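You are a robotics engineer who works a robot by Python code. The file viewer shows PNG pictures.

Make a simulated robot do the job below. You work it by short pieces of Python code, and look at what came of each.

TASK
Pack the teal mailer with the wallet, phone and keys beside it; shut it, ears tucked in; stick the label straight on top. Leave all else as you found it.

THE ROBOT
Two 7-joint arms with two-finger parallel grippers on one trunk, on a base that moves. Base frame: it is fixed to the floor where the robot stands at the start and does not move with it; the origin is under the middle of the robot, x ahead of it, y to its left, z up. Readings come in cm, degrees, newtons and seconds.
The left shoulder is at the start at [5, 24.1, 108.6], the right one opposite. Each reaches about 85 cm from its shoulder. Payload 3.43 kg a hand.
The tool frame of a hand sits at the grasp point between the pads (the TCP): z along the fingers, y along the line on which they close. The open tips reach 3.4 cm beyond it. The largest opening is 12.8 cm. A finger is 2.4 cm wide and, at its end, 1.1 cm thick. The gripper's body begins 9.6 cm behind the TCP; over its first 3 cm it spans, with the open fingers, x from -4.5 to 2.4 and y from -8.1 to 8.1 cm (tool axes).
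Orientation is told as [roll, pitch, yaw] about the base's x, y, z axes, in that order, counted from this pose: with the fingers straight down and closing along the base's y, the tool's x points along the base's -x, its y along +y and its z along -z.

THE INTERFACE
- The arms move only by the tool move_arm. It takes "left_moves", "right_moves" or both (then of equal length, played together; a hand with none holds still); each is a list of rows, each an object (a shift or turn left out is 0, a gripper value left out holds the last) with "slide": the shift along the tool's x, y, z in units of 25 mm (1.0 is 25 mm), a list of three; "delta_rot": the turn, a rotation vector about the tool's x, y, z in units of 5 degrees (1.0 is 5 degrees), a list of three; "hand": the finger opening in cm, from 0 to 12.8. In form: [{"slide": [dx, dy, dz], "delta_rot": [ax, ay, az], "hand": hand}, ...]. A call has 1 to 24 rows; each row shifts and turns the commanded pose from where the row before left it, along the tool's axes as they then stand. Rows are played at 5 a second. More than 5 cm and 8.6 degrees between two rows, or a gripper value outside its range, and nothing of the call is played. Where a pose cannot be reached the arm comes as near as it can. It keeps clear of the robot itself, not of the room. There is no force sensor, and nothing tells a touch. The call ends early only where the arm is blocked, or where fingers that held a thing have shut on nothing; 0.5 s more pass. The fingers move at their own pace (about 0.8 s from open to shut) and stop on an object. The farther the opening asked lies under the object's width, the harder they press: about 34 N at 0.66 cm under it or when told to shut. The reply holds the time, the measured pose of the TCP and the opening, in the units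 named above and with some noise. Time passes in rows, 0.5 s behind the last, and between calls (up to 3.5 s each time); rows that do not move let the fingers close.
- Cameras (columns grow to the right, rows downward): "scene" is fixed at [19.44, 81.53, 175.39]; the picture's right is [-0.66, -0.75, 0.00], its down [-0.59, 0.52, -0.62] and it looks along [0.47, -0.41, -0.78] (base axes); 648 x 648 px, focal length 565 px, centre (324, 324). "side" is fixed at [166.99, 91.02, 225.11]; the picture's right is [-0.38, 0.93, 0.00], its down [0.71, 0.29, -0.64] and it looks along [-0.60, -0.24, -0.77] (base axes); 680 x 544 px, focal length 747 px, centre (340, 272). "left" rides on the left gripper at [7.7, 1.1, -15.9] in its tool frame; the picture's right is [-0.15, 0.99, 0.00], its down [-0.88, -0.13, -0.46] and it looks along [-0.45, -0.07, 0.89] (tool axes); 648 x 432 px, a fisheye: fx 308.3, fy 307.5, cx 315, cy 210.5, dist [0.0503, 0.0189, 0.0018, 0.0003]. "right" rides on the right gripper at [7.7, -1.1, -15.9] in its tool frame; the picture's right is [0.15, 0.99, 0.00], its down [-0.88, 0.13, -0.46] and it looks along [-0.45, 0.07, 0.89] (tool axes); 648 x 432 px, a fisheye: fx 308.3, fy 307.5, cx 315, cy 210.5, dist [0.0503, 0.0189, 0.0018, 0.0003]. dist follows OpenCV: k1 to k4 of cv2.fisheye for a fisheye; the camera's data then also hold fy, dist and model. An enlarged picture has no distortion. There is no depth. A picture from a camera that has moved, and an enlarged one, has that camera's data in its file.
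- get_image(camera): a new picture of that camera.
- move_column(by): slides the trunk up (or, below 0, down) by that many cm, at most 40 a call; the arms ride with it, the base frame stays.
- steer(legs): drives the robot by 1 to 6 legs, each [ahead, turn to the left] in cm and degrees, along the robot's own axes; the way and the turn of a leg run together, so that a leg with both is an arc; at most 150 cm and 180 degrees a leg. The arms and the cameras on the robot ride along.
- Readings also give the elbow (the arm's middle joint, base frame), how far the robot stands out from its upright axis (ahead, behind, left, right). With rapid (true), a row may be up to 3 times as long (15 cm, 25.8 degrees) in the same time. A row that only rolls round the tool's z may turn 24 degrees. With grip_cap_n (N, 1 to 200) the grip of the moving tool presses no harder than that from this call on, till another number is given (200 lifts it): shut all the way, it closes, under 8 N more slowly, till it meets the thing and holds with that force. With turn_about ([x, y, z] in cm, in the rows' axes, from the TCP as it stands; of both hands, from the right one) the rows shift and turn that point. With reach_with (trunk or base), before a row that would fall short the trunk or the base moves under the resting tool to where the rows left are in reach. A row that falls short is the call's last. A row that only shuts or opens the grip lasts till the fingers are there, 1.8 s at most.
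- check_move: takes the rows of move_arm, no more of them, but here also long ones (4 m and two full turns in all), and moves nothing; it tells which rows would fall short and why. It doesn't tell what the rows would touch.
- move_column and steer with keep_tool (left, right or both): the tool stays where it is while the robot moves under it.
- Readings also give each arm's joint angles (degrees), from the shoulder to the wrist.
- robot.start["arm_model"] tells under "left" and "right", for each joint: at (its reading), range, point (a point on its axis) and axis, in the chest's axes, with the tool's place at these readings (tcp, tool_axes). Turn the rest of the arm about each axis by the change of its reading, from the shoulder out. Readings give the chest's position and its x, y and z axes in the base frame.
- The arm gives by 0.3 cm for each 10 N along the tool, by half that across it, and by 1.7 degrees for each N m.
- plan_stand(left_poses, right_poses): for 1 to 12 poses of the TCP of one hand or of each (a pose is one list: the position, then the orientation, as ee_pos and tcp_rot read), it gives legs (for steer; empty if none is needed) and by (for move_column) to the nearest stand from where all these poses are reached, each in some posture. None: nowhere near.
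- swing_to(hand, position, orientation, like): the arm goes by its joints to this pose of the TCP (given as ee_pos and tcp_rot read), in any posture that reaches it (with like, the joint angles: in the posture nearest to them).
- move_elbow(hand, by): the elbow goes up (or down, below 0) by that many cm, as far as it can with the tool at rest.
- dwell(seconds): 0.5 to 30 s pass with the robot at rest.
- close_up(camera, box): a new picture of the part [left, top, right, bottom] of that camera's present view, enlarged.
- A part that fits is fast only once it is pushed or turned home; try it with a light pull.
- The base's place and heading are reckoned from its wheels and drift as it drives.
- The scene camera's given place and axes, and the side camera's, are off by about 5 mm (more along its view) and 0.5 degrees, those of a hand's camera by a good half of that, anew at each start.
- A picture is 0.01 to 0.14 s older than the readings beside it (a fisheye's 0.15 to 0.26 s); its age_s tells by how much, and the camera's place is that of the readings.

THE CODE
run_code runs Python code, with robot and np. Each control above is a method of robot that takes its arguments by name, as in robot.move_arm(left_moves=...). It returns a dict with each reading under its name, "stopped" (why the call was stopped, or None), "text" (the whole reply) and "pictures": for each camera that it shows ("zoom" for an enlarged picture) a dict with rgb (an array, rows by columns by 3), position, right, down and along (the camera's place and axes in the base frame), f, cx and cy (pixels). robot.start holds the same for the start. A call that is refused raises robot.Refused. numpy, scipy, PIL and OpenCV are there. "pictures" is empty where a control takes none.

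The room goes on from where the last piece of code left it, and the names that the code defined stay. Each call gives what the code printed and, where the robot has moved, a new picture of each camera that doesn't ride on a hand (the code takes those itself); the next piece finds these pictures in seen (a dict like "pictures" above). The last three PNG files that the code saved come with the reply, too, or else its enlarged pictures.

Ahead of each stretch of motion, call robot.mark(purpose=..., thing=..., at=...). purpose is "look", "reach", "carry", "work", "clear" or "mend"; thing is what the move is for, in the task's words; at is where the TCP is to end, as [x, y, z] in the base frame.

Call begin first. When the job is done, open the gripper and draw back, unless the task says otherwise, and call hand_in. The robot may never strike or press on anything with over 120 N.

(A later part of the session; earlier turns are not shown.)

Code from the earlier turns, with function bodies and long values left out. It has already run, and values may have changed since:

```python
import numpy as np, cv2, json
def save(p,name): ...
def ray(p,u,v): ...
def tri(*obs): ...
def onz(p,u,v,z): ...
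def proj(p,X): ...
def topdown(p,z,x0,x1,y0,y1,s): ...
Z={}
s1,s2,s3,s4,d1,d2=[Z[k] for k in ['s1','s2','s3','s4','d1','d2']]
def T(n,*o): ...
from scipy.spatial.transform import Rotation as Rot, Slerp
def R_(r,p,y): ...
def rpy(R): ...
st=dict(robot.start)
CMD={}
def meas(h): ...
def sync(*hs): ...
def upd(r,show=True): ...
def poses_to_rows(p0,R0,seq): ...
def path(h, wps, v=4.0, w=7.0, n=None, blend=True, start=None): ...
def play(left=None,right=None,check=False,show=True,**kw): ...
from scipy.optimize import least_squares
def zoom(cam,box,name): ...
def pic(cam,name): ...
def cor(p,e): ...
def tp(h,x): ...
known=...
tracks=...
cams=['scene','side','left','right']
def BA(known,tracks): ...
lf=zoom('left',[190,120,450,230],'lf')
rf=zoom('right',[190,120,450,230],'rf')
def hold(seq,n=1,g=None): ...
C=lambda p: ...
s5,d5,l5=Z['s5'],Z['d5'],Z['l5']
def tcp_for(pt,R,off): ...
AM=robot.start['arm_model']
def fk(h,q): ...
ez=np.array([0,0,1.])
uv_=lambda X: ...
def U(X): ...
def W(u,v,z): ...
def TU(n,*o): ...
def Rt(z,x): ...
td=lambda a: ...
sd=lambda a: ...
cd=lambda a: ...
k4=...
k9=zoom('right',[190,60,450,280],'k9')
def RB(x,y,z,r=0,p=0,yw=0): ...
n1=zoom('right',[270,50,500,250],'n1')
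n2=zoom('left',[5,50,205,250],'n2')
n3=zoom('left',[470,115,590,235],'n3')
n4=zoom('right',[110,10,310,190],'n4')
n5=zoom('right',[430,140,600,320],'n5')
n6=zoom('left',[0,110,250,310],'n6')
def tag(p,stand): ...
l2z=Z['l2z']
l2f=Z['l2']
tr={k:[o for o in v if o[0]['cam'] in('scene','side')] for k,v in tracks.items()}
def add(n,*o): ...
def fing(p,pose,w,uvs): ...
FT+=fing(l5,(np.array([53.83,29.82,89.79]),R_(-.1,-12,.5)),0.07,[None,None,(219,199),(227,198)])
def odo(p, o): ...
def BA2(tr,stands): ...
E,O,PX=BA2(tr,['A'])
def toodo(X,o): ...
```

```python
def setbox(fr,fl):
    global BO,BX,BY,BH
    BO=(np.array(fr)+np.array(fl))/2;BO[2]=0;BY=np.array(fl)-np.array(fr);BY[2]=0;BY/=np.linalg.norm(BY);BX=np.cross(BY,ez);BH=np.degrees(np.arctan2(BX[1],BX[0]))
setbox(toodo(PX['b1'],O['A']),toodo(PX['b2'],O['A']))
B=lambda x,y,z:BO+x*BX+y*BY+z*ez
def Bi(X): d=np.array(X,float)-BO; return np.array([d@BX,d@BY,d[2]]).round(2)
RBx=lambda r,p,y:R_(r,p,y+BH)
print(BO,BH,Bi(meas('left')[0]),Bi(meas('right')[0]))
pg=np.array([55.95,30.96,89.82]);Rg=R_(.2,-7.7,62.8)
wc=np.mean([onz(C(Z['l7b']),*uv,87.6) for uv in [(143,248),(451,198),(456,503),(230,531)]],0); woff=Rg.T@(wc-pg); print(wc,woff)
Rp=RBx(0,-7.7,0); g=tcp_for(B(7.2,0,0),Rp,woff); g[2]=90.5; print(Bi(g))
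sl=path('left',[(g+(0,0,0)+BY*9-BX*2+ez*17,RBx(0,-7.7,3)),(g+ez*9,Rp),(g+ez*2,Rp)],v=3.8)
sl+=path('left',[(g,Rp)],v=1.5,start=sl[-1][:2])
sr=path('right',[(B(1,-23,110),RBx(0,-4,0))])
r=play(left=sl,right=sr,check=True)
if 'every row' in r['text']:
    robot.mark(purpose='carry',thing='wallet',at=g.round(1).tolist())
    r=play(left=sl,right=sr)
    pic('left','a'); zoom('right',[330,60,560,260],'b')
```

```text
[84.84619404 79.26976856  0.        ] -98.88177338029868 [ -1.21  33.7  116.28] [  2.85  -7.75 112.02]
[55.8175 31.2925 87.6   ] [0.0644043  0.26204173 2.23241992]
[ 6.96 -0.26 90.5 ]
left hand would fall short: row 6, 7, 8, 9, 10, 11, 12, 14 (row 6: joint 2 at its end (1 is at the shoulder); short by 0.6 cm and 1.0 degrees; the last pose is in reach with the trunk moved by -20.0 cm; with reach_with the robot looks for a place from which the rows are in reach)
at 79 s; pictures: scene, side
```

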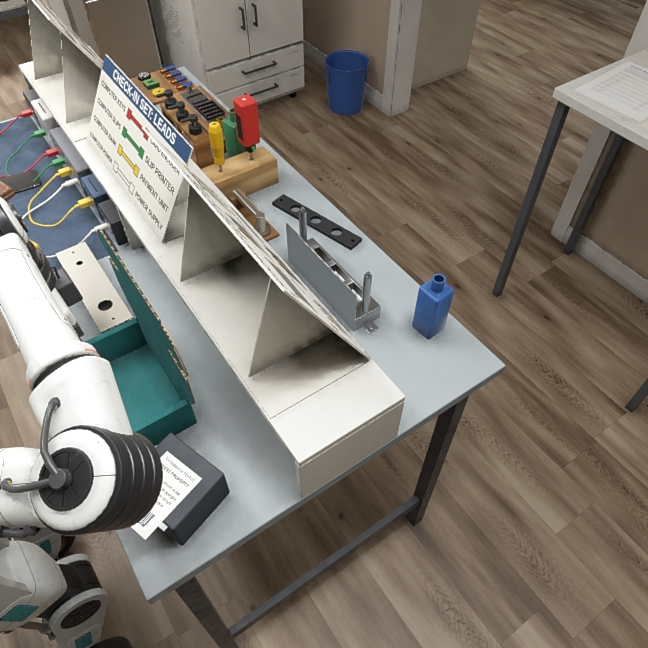

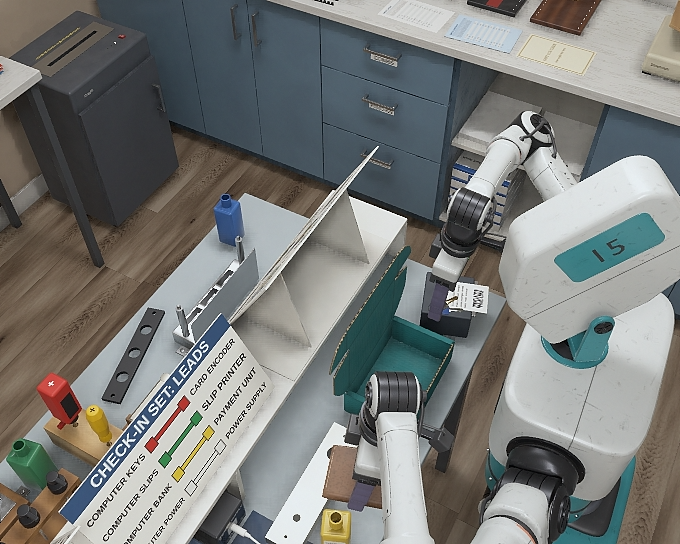

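```python
def chest():
    return np.array(st['chest position']),np.array(st['chest axes']).T
def fkw(h,q,ch=None):
    c,A=ch or chest(); p,R,pts=fk(h,q); return c+A@p,A@R,c+pts@A.T
def ik(h,p,R,q0,ch=None,w=0.01):
    lo,hi=np.array(AM[h]['range']).T; q0=np.clip(q0,lo+1,hi-1)
    def res(q):
        pp,RR,_=fkw(h,q,ch); return np.r_[pp-p,np.degrees(Rot.from_matrix(RR@R.T).as_rotvec())*.5,w*(q-q0)]
    s=least_squares(res,q0,bounds=(lo,hi)); return s.x,np.linalg.norm(s.fun[:6])
q0=np.array(st['left_joint angles'])
for tgt,seed in [(B(1,10,112),[105,30,-85,120,-75,95,-100]),(B(2,4,108),[100,20,-85,115,-75,95,-100])]:
    q1,e=ik('left',tgt,Rp,seed); print(q1.round(1),e)
    for s in np.linspace(0,1,9):
        p,R,pts=fkw('left',q0+(q1-q0)*s); print('  ',Bi(p),rpy(R)-(0,0,BH),'elb',Bi(pts[3]),'wr',Bi(pts[5]))
```

```text
[112.5  20.7 -81.6 120.8 -71.1  94.  -81. ] 0.00752170026924253
   [ -1.37  33.66 116.15] [ 0.         -8.3        17.98177338] elb [-21.33  57.11 134.62] wr [ -4.59  32.61 139.51]
   [ -0.94  36.62 115.95] [-10.7         -5.8         31.38177338] elb [-25.34  59.36 129.44] wr [ -5.25  39.14 139.02]
   [-2.0000e-02  3.6670e+01  1.1486e+02] [-21.2          0.5         37.58177338] elb [-25.89  60.37 123.15] wr [ -5.08  43.54 136.87]
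   [  1.59  33.69 113.98] [-29.6          7.2         36.08177338] elb [-22.86  60.04 117.59] wr [ -3.21  44.63 134.34]
   [  3.09  28.28 114.05] [-34.9         11.2         28.88177338] elb [-17.08  58.33 114.42] wr [-1.1000e-01  4.1920e+01  1.3304e+02]
   [  3.45  21.64 114.78] [-35.2         11.3         19.18177338] elb [-10.11  55.28 114.68] wr [  2.57  35.73 133.69]
   [  2.4   15.38 115.06] [-29.1          7.9         10.28177338] elb [ -3.77  51.03 118.5 ] wr [  3.13  27.19 135.48]
   [  0.98  11.1  113.99] [-16.9          1.6          3.88177338] elb [  0.27  45.78 125.11] wr [  1.13  17.99 136.57]
   [  1.  10. 112.] [-0.         -7.7        -0.01822662] elb [  1.    39.82 133.05] wr [ -2.15  10.   135.39]
[106.3   8.9 -84.3 113.6 -79.5  92.6 -77.5] 0.008441212415972602
   [ -1.37  33.66 116.15] [ 0.         -8.3        17.98177338] elb [-21.33  57.11 134.62] wr [ -4.59  32.61 139.51]
   [ -0.38  36.97 115.62] [-12.          -5.          33.08177338] elb [-25.29  59.56 128.63] wr [ -4.74  40.   138.61]
   [  1.11  37.08 113.92] [-23.           3.          40.08177338] elb [-25.5   60.42 121.53] wr [ -3.96  44.87 135.62]
   [  3.37  33.57 112.42] [-31.5         11.4         38.68177338] elb [-21.9   59.56 115.31] wr [ -1.2   45.69 132.15]
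   [  5.41  27.   112.09] [-36.6         16.7         30.88177338] elb [-15.43  56.99 111.76] wr [  2.87  41.88 130.24]
   [  5.86  18.81 112.67] [-36.7         17.1         20.58177338] elb [ -7.83  52.82 111.92] wr [  6.13  33.98 130.75]
   [  4.34  11.02 112.74] [-30.2         12.9         11.48177338] elb [ -1.1   47.3  115.81] wr [  6.47  23.55 132.63]
   [  2.21   5.63 111.03] [-17.4          4.6          4.88177338] elb [  3.03  40.78 122.48] wr [  3.44  12.8  133.49]
   [  2.   4. 108.] [-0.         -7.7        -0.01822662] elb [  3.63  33.67 130.27] wr [ -1.15   4.   131.39]
at 79 s; pictures: none, as the robot has not moved
```

```python
tgt=B(0.5,13,112); q1,e=ik('left',tgt,Rp,[105,30,-82,120,-72,95,-90]); print(q1.round(1))
robot.mark(purpose='carry',thing='wallet',at=g.round(1).tolist())
r=upd(robot.swing_to(hand='left',position=tgt.round(2).tolist(),orientation=rpy(Rp).tolist(),like=q1.round(1).tolist())); sync()
sl=path('left',[(g+ez*10+BY*1,Rp),(g+ez*6,Rp),(g+ez*2,Rp)],v=3.0)
sl+=path('left',[(g,Rp)],v=1.5,start=sl[-1][:2])
sr=path('right',[(B(1,-23,110),RBx(0,-4,0))],v=4.3)
r=play(left=sl,right=sr,check=True)
if 'every row' in r['text'] and st['left_gripper_width']>8.5:
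    r=play(left=sl,right=sr)
    pic('left','a'); zoom('right',[330,60,560,260],'b')
```

```text
[110.9  26.5 -79.4 125.2 -70.8  96.  -82. ]
Traceback (most recent call last):
  File "code49", line 4, in <module>
    r=upd(robot.swing_to(hand='left',position=tgt.round(2).tolist(),orientation=rpy(Rp).tolist(),like=q1.round(1).tolist())); sync()
          ~~~~~~~~~~~~~~^^^^^^^^^^^^^^^^^^^^^^^^^^^^^^^^^^^^^^^^^^^^^^^^^^^^^^^^^^^^^^^^^^^^^^^^^^^^^^^^^^^^^^^^^^^^^^^^^^^
Refused: it found no way there; nothing moved
at 79 s; pictures: scene, side
```

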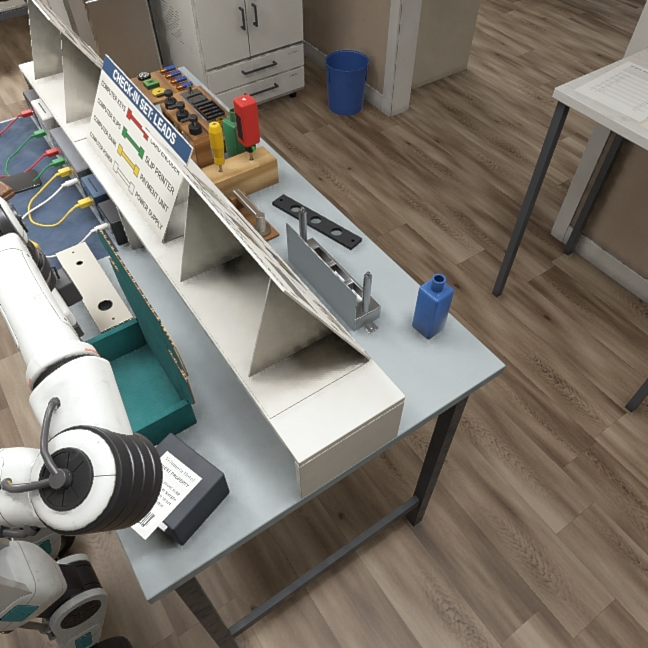

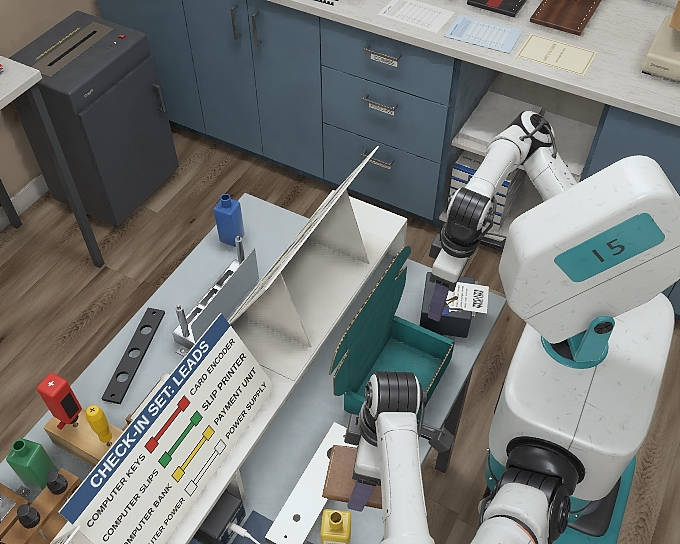

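```python
r=play(right=path('right',[(B(1,-23,110),RBx(0,-4,0))],v=4),show=False)
ok=False
for tgt,seed in [(B(0.5,13,112),[105,30,-82,120,-72,95,-90]),(B(2,18,112),[105,40,-82,120,-72,95,-90]),(B(2,24,112),[100,50,-75,125,-72,95,-95])]:
    q1,e=ik('left',tgt,Rp,seed); print(q1.round(1))
    try:
        r=upd(robot.swing_to(hand='left',position=tgt.round(2).tolist(),orientation=rpy(Rp).tolist(),like=q1.round(1).tolist())); sync(); ok=True; break
    except robot.Refused as ex: print(ex)
if ok:
    sl=path('left',[(g+ez*10+BY*1,Rp),(g+ez*6,Rp),(g+ez*2,Rp)],v=3.3)
    sl+=path('left',[(g,Rp)],v=1.5,start=sl[-1][:2])
    r=play(left=sl,check=True); pic('left','a')
```

```text
err right [-0.13 -0.03 -0.34] [ 0.  -0.5 -0.1]
[110.9  26.5 -79.4 125.3 -70.8  95.9 -81.9]
it found no way there; nothing moved
[109.9  37.1 -79.4 127.6 -71.2  97.6 -90.1]
it found no way there; nothing moved
[105.2  49.3 -74.1 131.2 -71.7 102.3 -98.2]
it found no way there; nothing moved
at 80 s; pictures: scene, side
```

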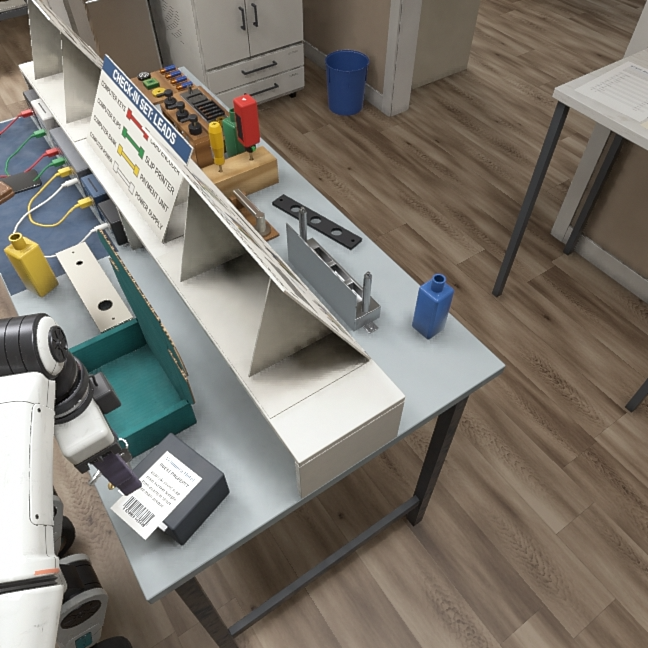

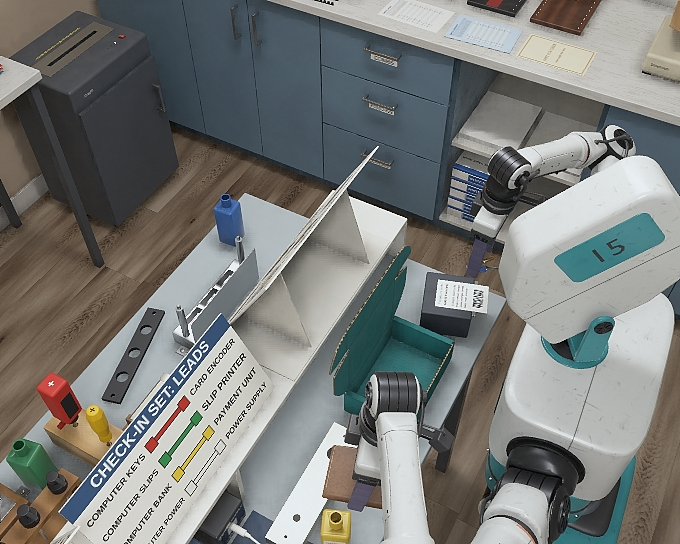

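```python
q0=np.array(st['left_joint angles']); tgt=B(1,10,112); q1,e=ik('left',tgt,Rp,[105,30,-85,120,-75,95,-100])
def swing(h,q):
    p,R,_=fkw(h,q)
    try:
        r=upd(robot.swing_to(hand=h,position=p.round(2).tolist(),orientation=rpy(R).tolist(),like=np.round(q,1).tolist())); sync(); return True
    except robot.Refused as ex: print(np.round(q),ex); return False
for s in (0.5,0.38):
    if swing('left',q0+(q1-q0)*s):
        if abs(st['left_joint angles'][1]-(q0+(q1-q0)*s)[1])<15 and st['left_gripper_width']>8.5: swing('left',q1)
        break
```

```text
[ 46.  68. -13. 127. -64.  94. -93.] it found no way there; nothing moved
t 82.4 stopped None base [94.27, 107.67, -96.0] chest z 121.66
  left [117.79, 72.4, 114.04] [-29.8, 7.3, -62.8] w 8.74 q [28.6, 78.1, 6.0, 128.8, -63.4, 95.2, -95.0] elb [147.62, 92.22, 117.29]
  right [61.77, 81.88, 109.69] [0.2, -4.0, -98.9] w 6.92 q [101.7, 78.6, -73.4, 137.4, -70.6, 104.9, -115.4] elb [38.95, 100.86, 124.1]
t 85.8 stopped None base [94.27, 107.67, -96.0] chest z 121.5
  left [94.71, 76.49, 112.27] [-0.2, -7.5, -98.9] w 8.74 q [113.5, 21.3, -82.3, 120.8, -70.4, 93.2, -81.7] elb [124.15, 71.95, 133.56]
  right [61.76, 81.89, 109.69] [0.2, -3.8, -98.9] w 6.92 q [102.7, 78.5, -74.2, 137.3, -70.3, 104.9, -115.5] elb [39.16, 100.6, 123.84]
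at 86 s; pictures: scene, side
```

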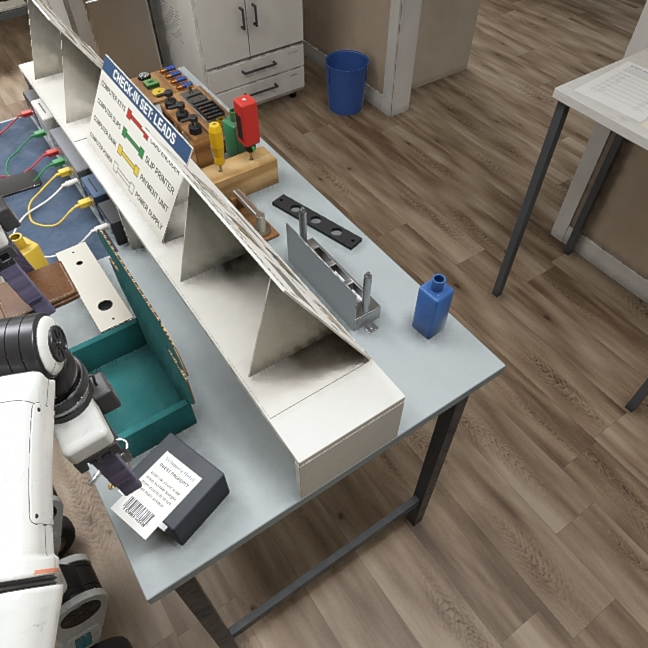

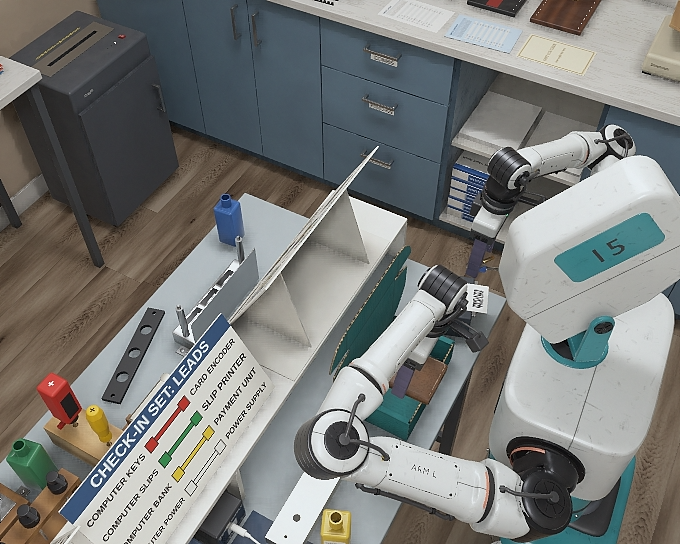

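```python
sl=path('left',[(g+ez*10+BY*0.7-BX*0.3,Rp),(g+ez*6.5,Rp),(g+ez*2,Rp)],v=3.3)
sl+=path('left',[(g,Rp)],v=1.5,start=sl[-1][:2])
r=play(left=sl,check=True)
if 'every row' in r['text']:
    r=play(left=sl); print(Bi(meas('left')[0]))
    zoom('left',[130,20,500,290],'a'); zoom('right',[380,60,620,290],'b')
```

```text
every row is in reach
t 88.7 stopped None base [94.27, 107.67, -96.0] chest z 121.46
  left [83.66, 72.49, 90.43] [0.2, -8.0, -98.9] w 8.74 q [92.7, -0.8, -106.4, 99.8, -98.3, 74.7, -80.3] elb [112.23, 69.45, 122.39]
  right [61.77, 81.88, 109.69] [0.2, -3.9, -98.9] w 6.92 q [102.9, 78.4, -74.2, 137.2, -70.2, 105.0, -115.4] elb [39.23, 100.52, 123.91]
  err left [ 0.15  0.06 -0.07] [-0.3 -0.1  0. ]
[ 6.88 -0.13 90.43]
at 89 s; pictures: scene, side, a.png, b.png
```

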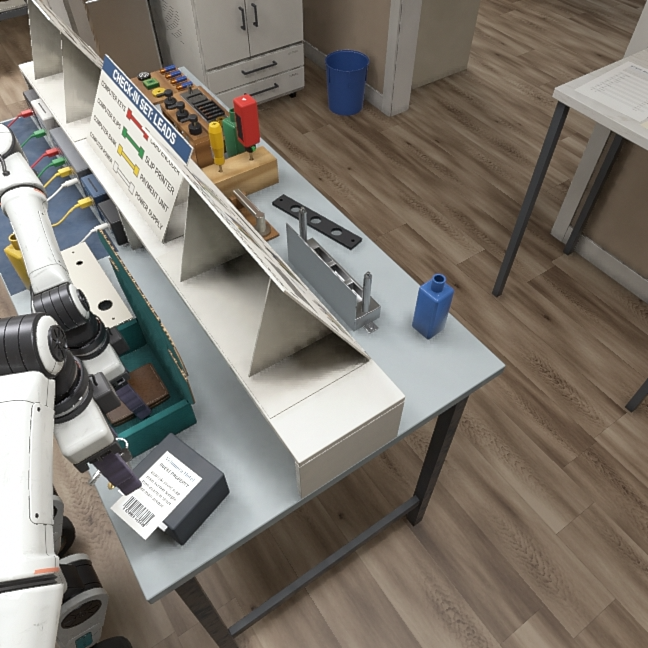

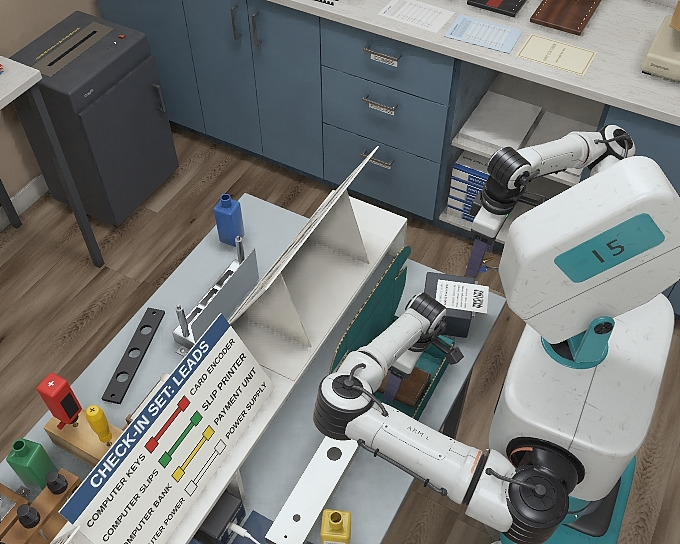

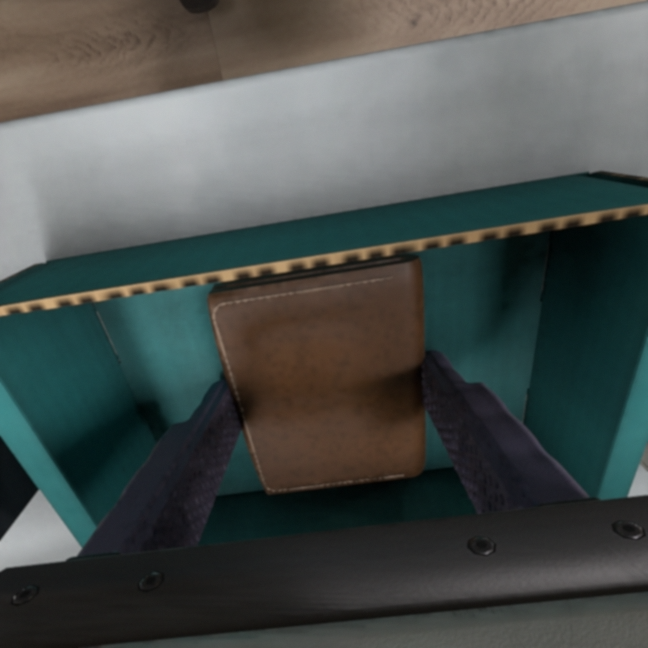

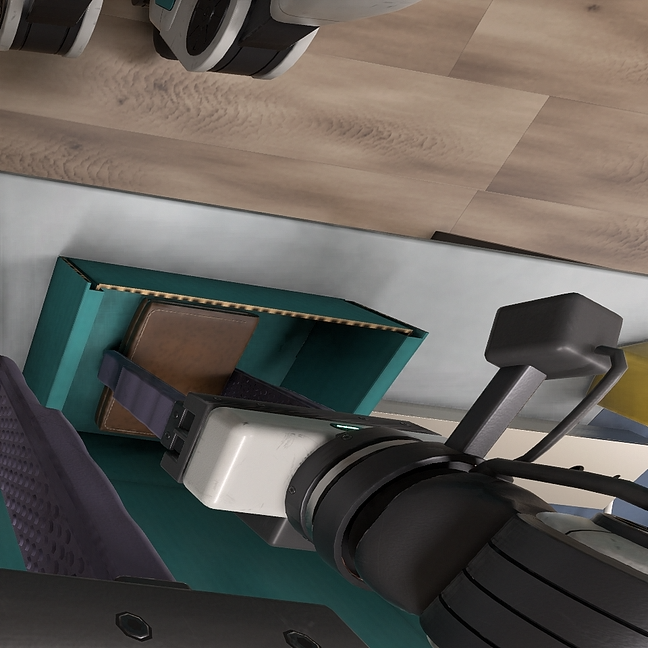

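```python
p0=CMD['left'][0]
phc=W(150.3,81.25,0); yph=85.3-6.95
Rph=R_(0,0,yph)
sl=path('left',[(p0+ez*9-BX*0.5,RBx(0,-6,0)),(B(4,9,107),RBx(0,-3,22)),(B(4,42,109),RBx(0,0,100),9.2),(B(4,66,105),RBx(0,0,160)),(phc+ez*97,Rph)],v=4.2,w=8)
r=play(left=sl,check=True); print(len(sl))
if 'every row' in r['text']:
    robot.mark(purpose='clear',thing='wallet',at=(p0+ez*9).round(1).tolist())
    r=play(left=[(*CMD['left'],10.2)]+sl[:3],show=False)
    robot.mark(purpose='reach',thing='phone',at=(phc+ez*89.6).round(1).tolist())
    r=play(left=hold(sl[3:],1))
    ph1=zoom('left',[150,20,480,270],'ph1'); zoom('right',[380,60,620,290],'b')
```

```text
every row is in reach
27
  err left [0.03 0.15 0.07] [-0.1 -0.2  0. ]
t 95.9 stopped None base [94.27, 107.67, -96.0] chest z 121.68
  left [158.98, 62.58, 97.42] [-0.2, 0.2, 78.6] w 9.24 q [100.3, 81.1, -104.9, 56.2, -86.2, 86.8, -30.7] elb [147.43, 90.17, 122.49]
  right [61.77, 81.88, 109.69] [0.3, -3.8, -98.9] w 6.92 q [101.6, 78.6, -73.4, 137.4, -70.6, 104.9, -115.4] elb [39.05, 100.63, 123.95]
  err left [-0.05  0.11  0.42] [-0.2 -0.2  0.3]
at 96 s; pictures: scene, side, ph1.png, b.png
```

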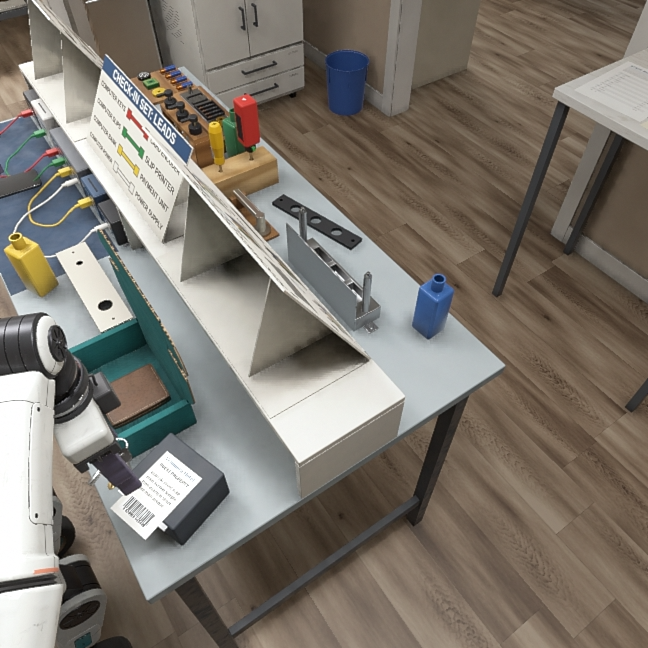

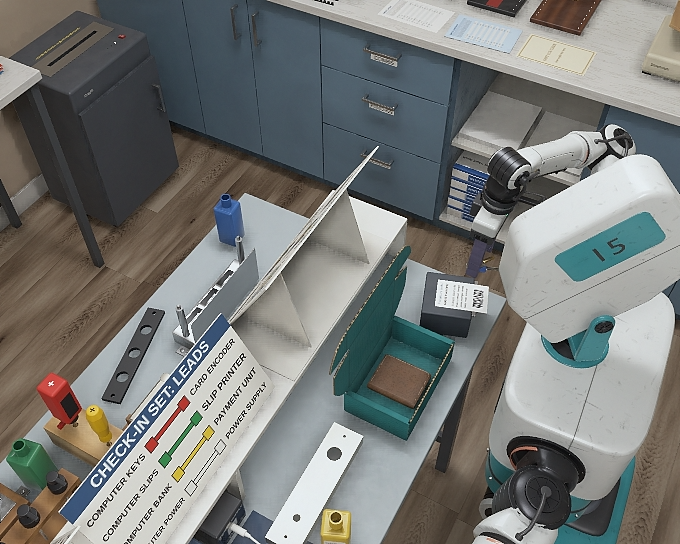

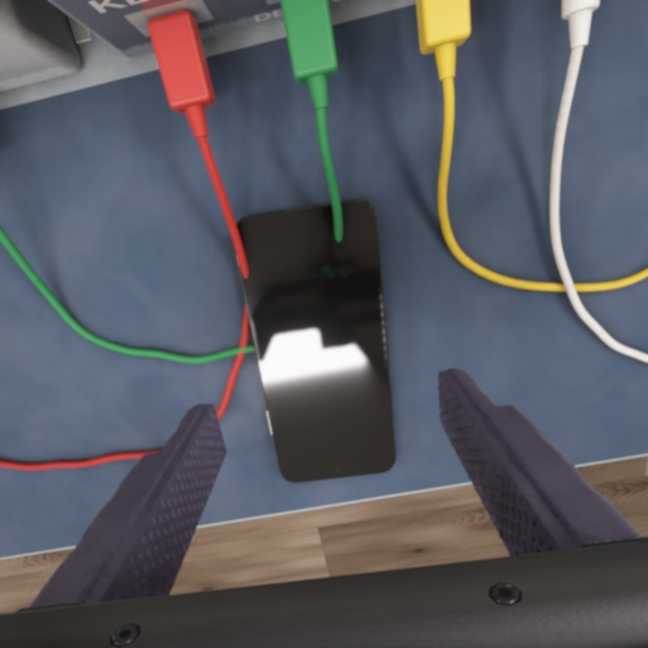

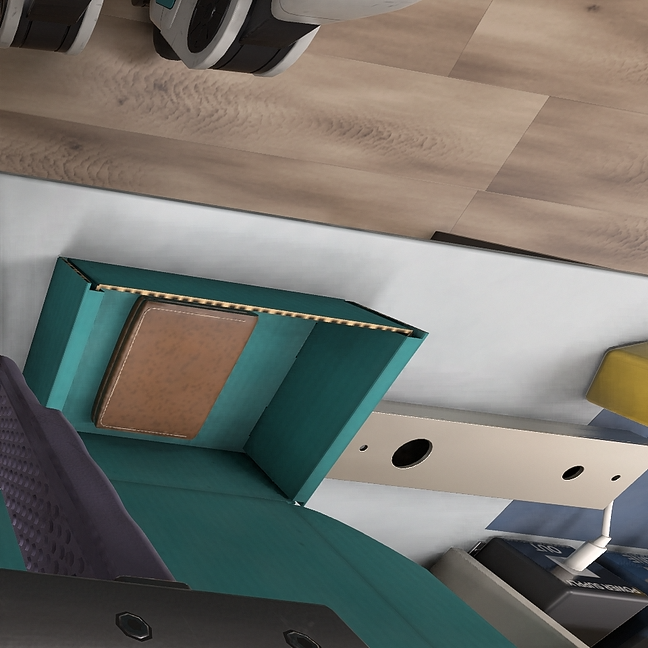

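```python
TU('cam hole',(C(n3),368,214),(C(ph1),338,470)); TU('green in',(C(n3),162,438),(C(ph1),339,240)); TU('red in',(C(n3),257,438),(C(ph1),246,277)); TU('cross',(C(n3),322,375),(C(ph1),243,350))
cs=[onz(C(ph1),*uv,86.85) for uv in [(236,215),(376,199),(396,470),(282,483)]]
for c in cs: print(U(c))
pc=np.mean(cs,0); d=(cs[2]+cs[3]-cs[0]-cs[1])/2; print(U(pc),np.linalg.norm(d),np.degrees(np.arctan2(d[1],d[0])))
for uv in [(250,349),(232,380),(220,415)]: print('lead',U(onz(C(ph1),*uv,86.2)))
```

```text
cam hole [151.12  87.87  86.73] 0.05
green in [148.32  75.21  86.7 ] 0.04
red in [153.34  75.84  86.71] 0.04
cross [154.76  79.58  86.3 ] 0.11
[152.93  72.97  86.85]
[146.2   73.81  86.85]
[147.61  88.53  86.85]
[154.65  87.89  86.85]
[150.35  80.8   86.85] 14.900316271811148 77.02699936170708
lead [154.31  79.54  86.2 ]
lead [155.84  81.03  86.2 ]
lead [157.2   82.94  86.2 ]
at 96 s; pictures: none, as the robot has not moved
```

```python
sync('left'); dph=d/np.linalg.norm(d); Rph=R_(0,0,77.0); gph=pc+dph*1.5; gph[2]=89.45
r=play(left=hold(path('left',[(gph+ez*3,Rph,8.3),(gph,Rph)],v=2.5),1),show=False)
r=play(left=[(*CMD['left'],6.1)],grip_cap_n=15)
zoom('left',[150,20,480,290],'a')
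if 6.4<st['left_gripper_width']<7.3:
    robot.mark(purpose='carry',thing='phone',at=B(6.8,1.5,91.8).round(1).tolist())
    r=play(left=path('left',[(gph+dph*0.8+ez*0.3,),(gph+dph*4+ez*0.7,),(gph+dph*5.5+ez*4,)],v=2))
    zoom('left',[150,20,480,290],'b'); zoom('scene',[0,120,110,230],'c')
```

```text
err left [ 0.06 -0.2  -0.03] [-0.1 -0.1 -0.1]
t 98.4 stopped None base [94.27, 107.67, -96.0] chest z 121.68
  left [159.32, 63.38, 89.46] [0.0, 0.0, 77.0] w 7.27 q [88.1, 79.7, -107.8, 53.9, -78.4, 74.0, -34.4] elb [146.84, 89.73, 120.93]
  right [61.72, 81.91, 109.68] [0.4, -4.0, -98.9] w 6.92 q [101.6, 78.6, -73.4, 137.4, -70.7, 104.8, -115.4] elb [39.05, 100.63, 123.95]
  err left [-0.04 -0.1   0.01] [0. 0. 0.]
t 99.8 stopped None base [94.27, 107.67, -96.0] chest z 121.68
  left [160.62, 68.74, 93.18] [-0.2, -0.3, 77.0] w 7.28 q [92.6, 91.7, -102.3, 65.9, -86.4, 81.2, -33.1] elb [148.38, 95.98, 121.23]
  right [61.78, 81.89, 109.7] [0.4, -4.0, -98.9] w 6.92 q [101.6, 78.6, -73.4, 137.4, -70.6, 104.9, -115.4] elb [38.91, 100.55, 123.76]
  err left [ 0.03 -0.1  -0.27] [ 0.2 -0.3 -0. ]
at 100 s; pictures: scene, side, a.png, b.png, c.png
```

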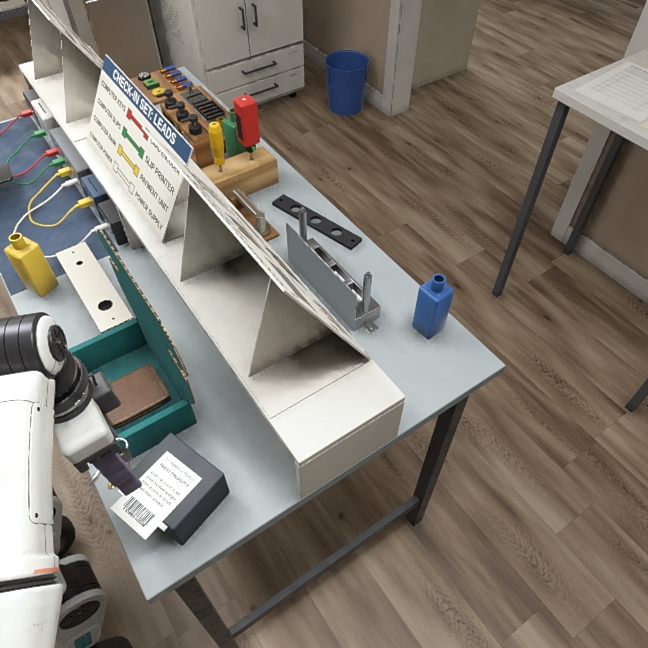

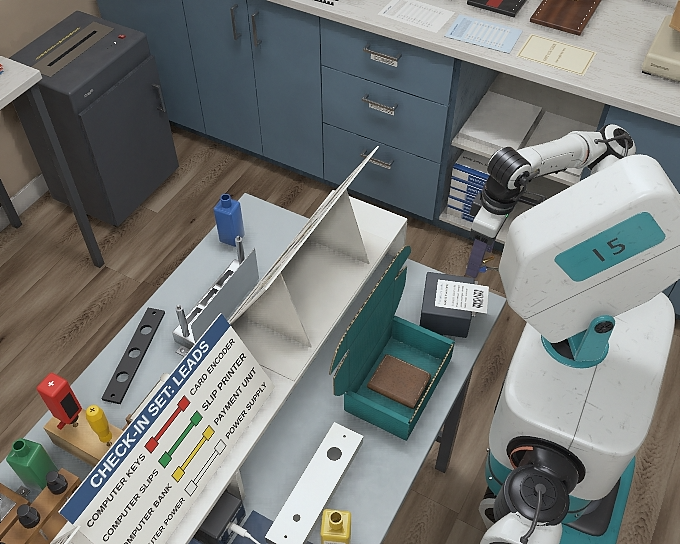

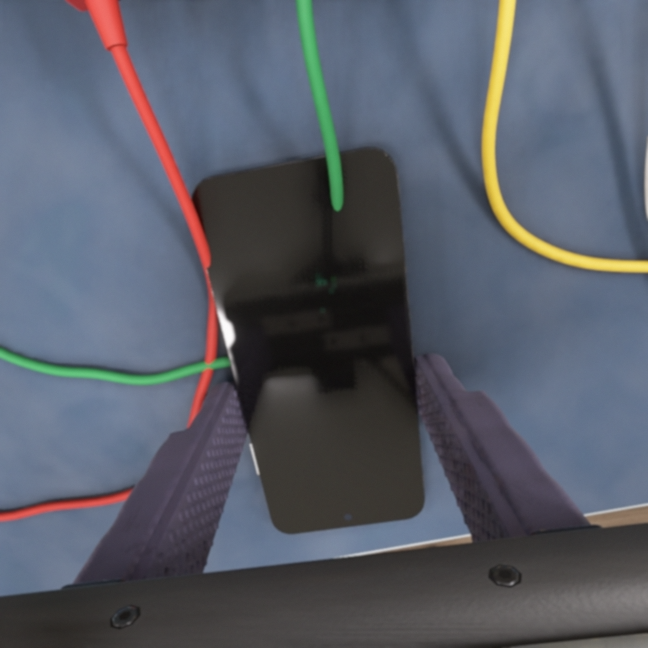

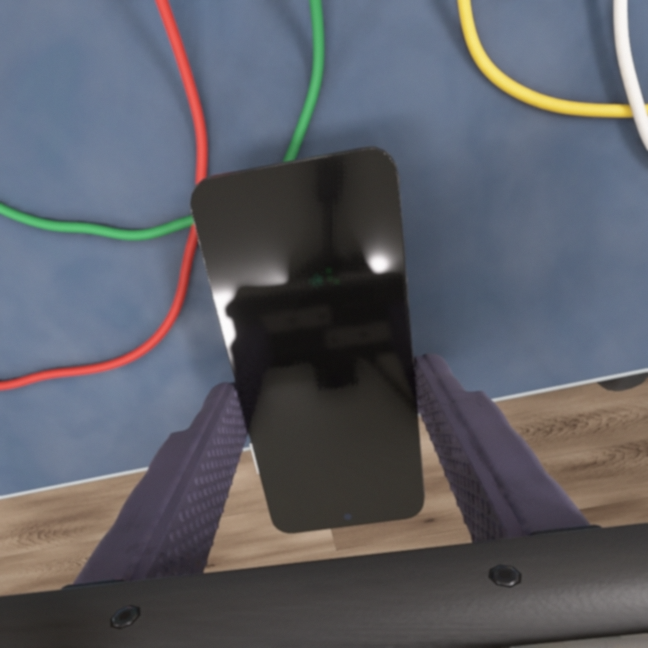

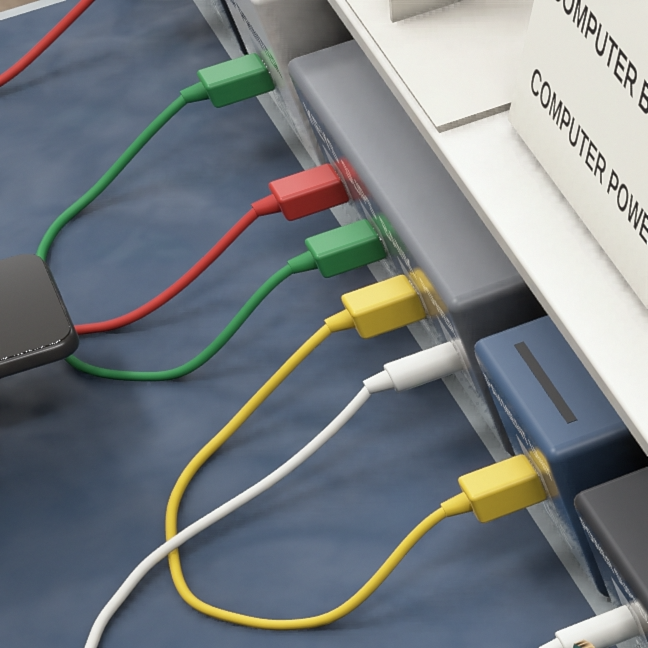

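```python
sync('left'); p0=CMD['left'][0]; print(Bi(p0))
g=B(6.8,1.4,91.75); Rp=RBx(0,0,90)
sl=path('left',[(B(-0.5,66,103),RBx(0,0,165)),(B(1,48,109),RBx(0,0,140)),(B(3.5,26,109),RBx(0,0,108)),(B(5.5,6,103),Rp),(g+ez*8-BX*.3,Rp)],v=4,w=7)
sl2=path('left',[(g+ez*5,Rp),(g,Rp)],v=2.2,start=sl[-1][:2])
r=play(left=sl+sl2,check=True)
if 'every row' in r['text']:
    r=play(left=sl); print(Bi(meas('left')[0]))
    pa=zoom('left',[100,20,540,290],'a'); zoom('side',[315,290,465,440],'b')
```

```text
[-1.3  76.49 93.18]
every row is in reach
t 104.6 stopped None base [94.27, 107.67, -96.0] chest z 121.56
  left [85.64, 72.99, 100.19] [-0.2, 0.3, -9.2] w 7.28 q [99.3, 5.3, -94.8, 100.7, -81.9, 84.2, 1.5] elb [115.47, 69.65, 126.53]
  right [61.78, 81.88, 109.7] [0.4, -4.0, -98.9] w 6.92 q [104.0, 78.6, -75.5, 137.3, -70.2, 104.7, -115.5] elb [39.25, 100.66, 123.78]
  err left [0.41 0.36 0.44] [-0.2  0.3 -0.3]
[  6.08   1.75 100.19]
at 105 s; pictures: scene, side, a.png, b.png
```

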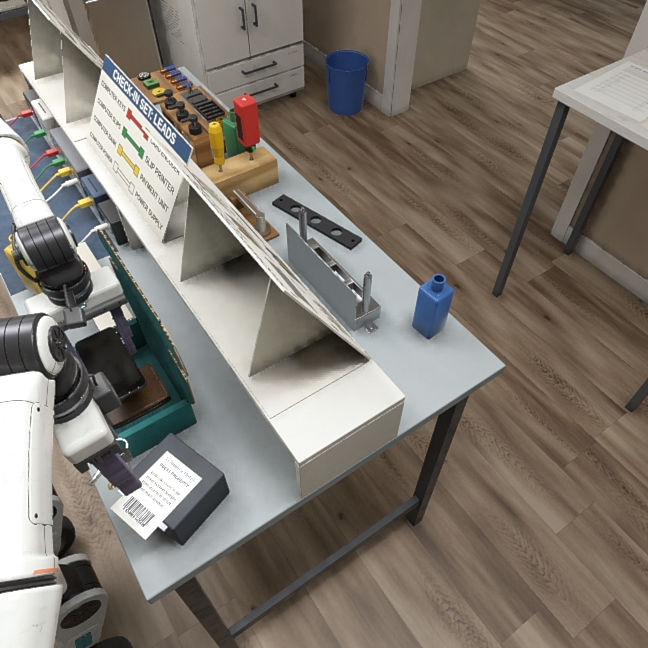

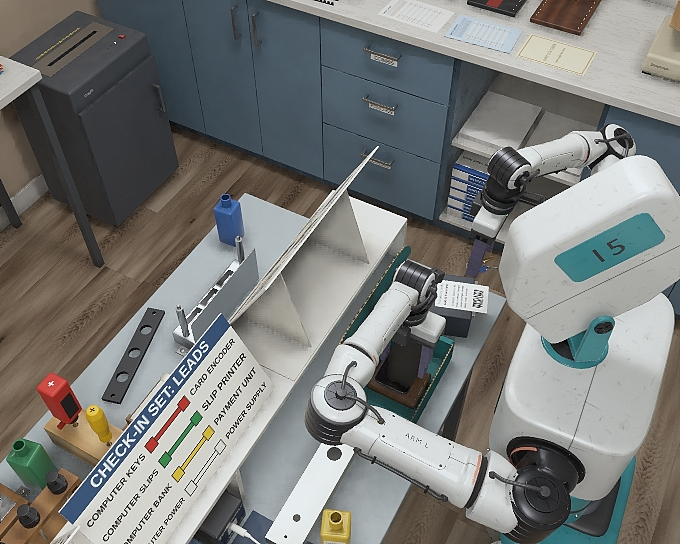

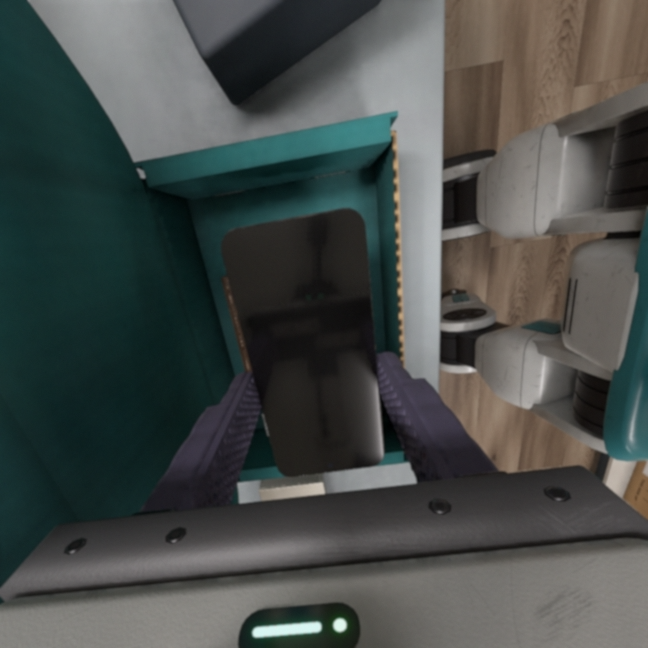

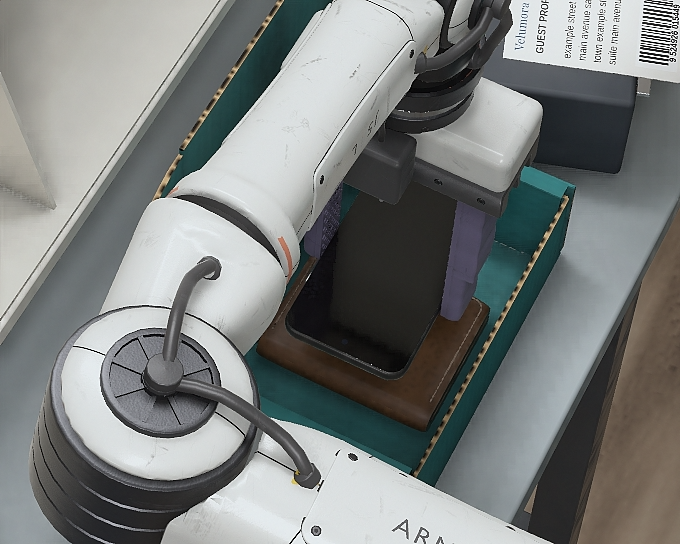

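```python
print(Bi(onz(C(pa),398,112,93.03)),Bi(onz(C(pa),137,162,93.0)))
sync('left')
r=play(left=path('left',[(g+ez*5,Rp),(g,Rp)],v=2.2)); print(Bi(meas('left')[0]))
pa=zoom('left',[100,20,540,290],'a'); zoom('right',[380,60,620,290],'b')
```

```text
[ -0.18 -11.36  93.03] [ 14.32 -11.41  93.  ]
t 106.1 stopped None base [94.27, 107.67, -96.0] chest z 121.56
  left [85.0, 72.35, 91.49] [-0.1, 0.1, -8.8] w 7.28 q [91.1, 3.1, -102.5, 97.1, -90.5, 77.3, 1.1] elb [114.09, 69.25, 121.88]
  right [61.76, 81.88, 109.69] [0.4, -4.0, -98.9] w 6.92 q [103.9, 78.6, -75.5, 137.3, -70.2, 104.7, -115.5] elb [39.25, 100.66, 123.78]
  err left [-0.18  0.01 -0.26] [-0.1  0.1  0.1]
[ 6.81  1.22 91.49]
at 106 s; pictures: scene, side, a.png, b.png
```

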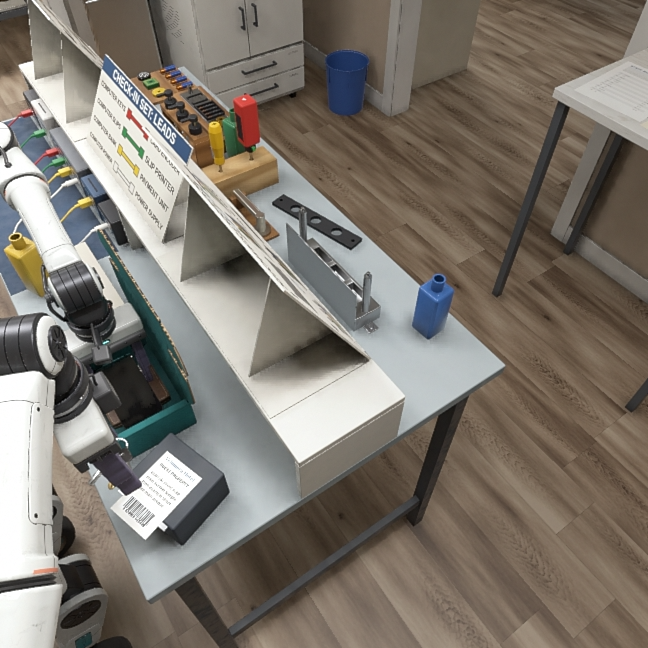

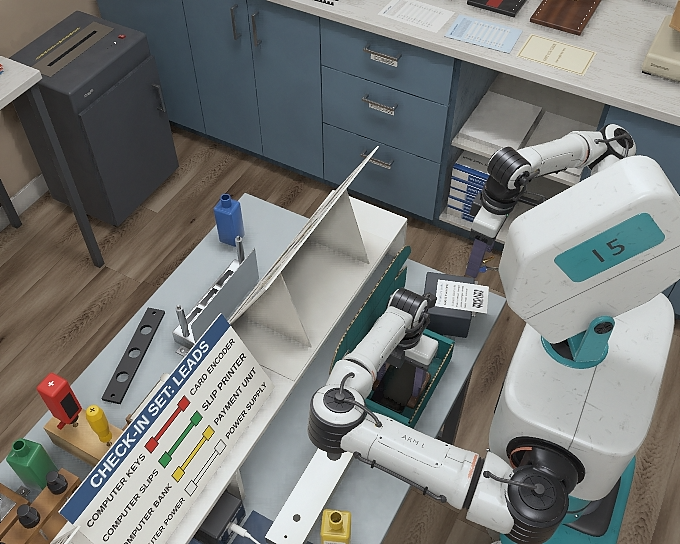

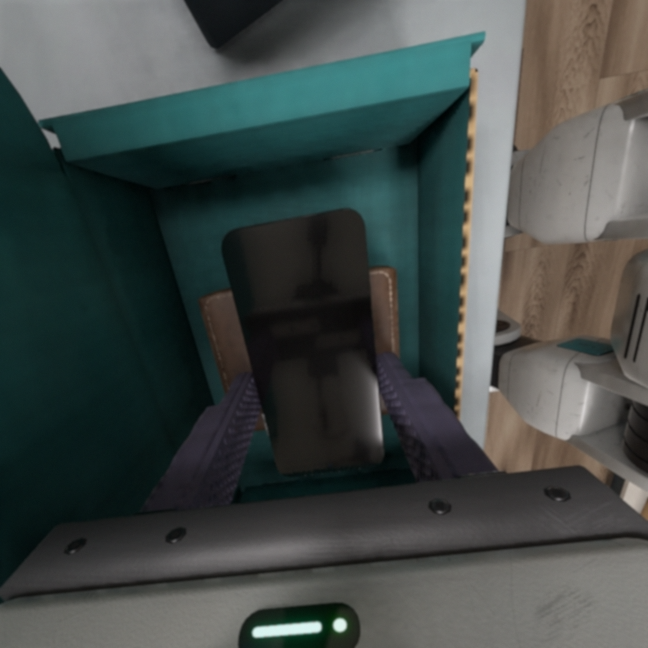

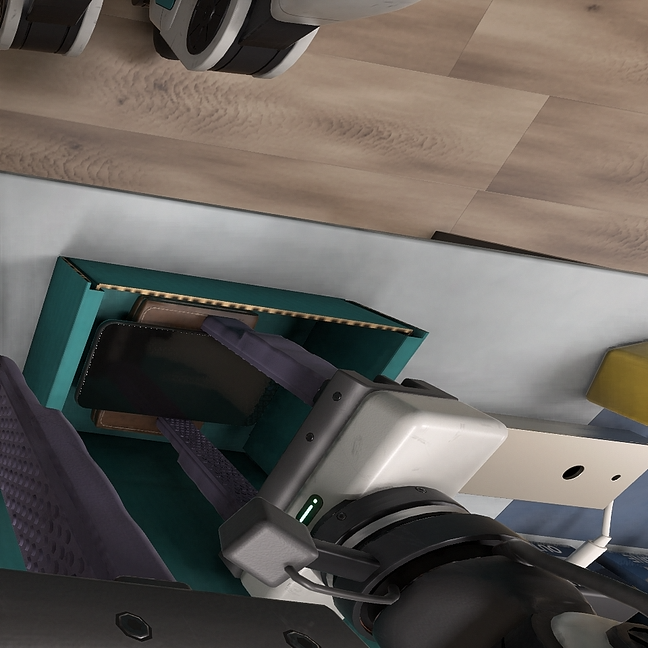

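```python
p0=CMD['left'][0]; sync('right')
sl=path('left',[(p0+ez*7-BX*.4,Rp),(B(6,9,108),Rp,4.0),(B(7,17,119),Rp),(B(12,17,120),Rp)],v=4)
gk=B(8,-1,92.35); Rk=RBx(0,0,0)
sr=[(*CMD['right'],None)]*6+path('right',[(B(6,-7,103),Rk),(gk+ez*6,Rk)],v=3.5)
sr+=path('right',[(gk,Rk)],v=2,start=sr[-1][:2])
r=play(left=sl,right=sr,check=True)
if 'every row' in r['text']:
    robot.mark(purpose='clear',thing='phone',at=sl[-1][0].round(1).tolist())
    r=play(left=[(*CMD['left'],8.2)]+sl[:5],show=False)
    robot.mark(purpose='carry',thing='keys',at=gk.round(1).tolist())
    r=play(left=sl[5:],right=sr[5:]); print(Bi(meas('right')[0]))
    zoom('right',[150,40,500,290],'a'); zoom('left',[100,0,540,290],'b')
```

```text
every row is in reach
  err left [-0.15 -0.13  0.14] [-0.1  0.1  0.1]
t 111.4 stopped None base [94.27, 107.67, -96.0] chest z 121.45
  left [99.55, 64.77, 119.77] [0.0, 0.1, -8.9] w 3.88 q [120.2, 26.3, -89.5, 91.5, -62.1, 102.5, -24.5] elb [127.18, 74.49, 135.97]
  right [82.75, 71.44, 92.48] [-0.2, 0.0, -99.0] w 6.92 q [84.7, 28.7, -94.8, 114.0, -97.3, 85.5, -91.2] elb [54.07, 78.91, 118.67]
  err left [-0.24 -0.02 -0.23] [ 0.   0.1 -0. ]
  err right [ 0.13 -0.08  0.13] [ 0.   0.2 -0.1]
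[ 8.06 -0.86 92.48]
at 111 s; pictures: scene, side, a.png, b.png
```

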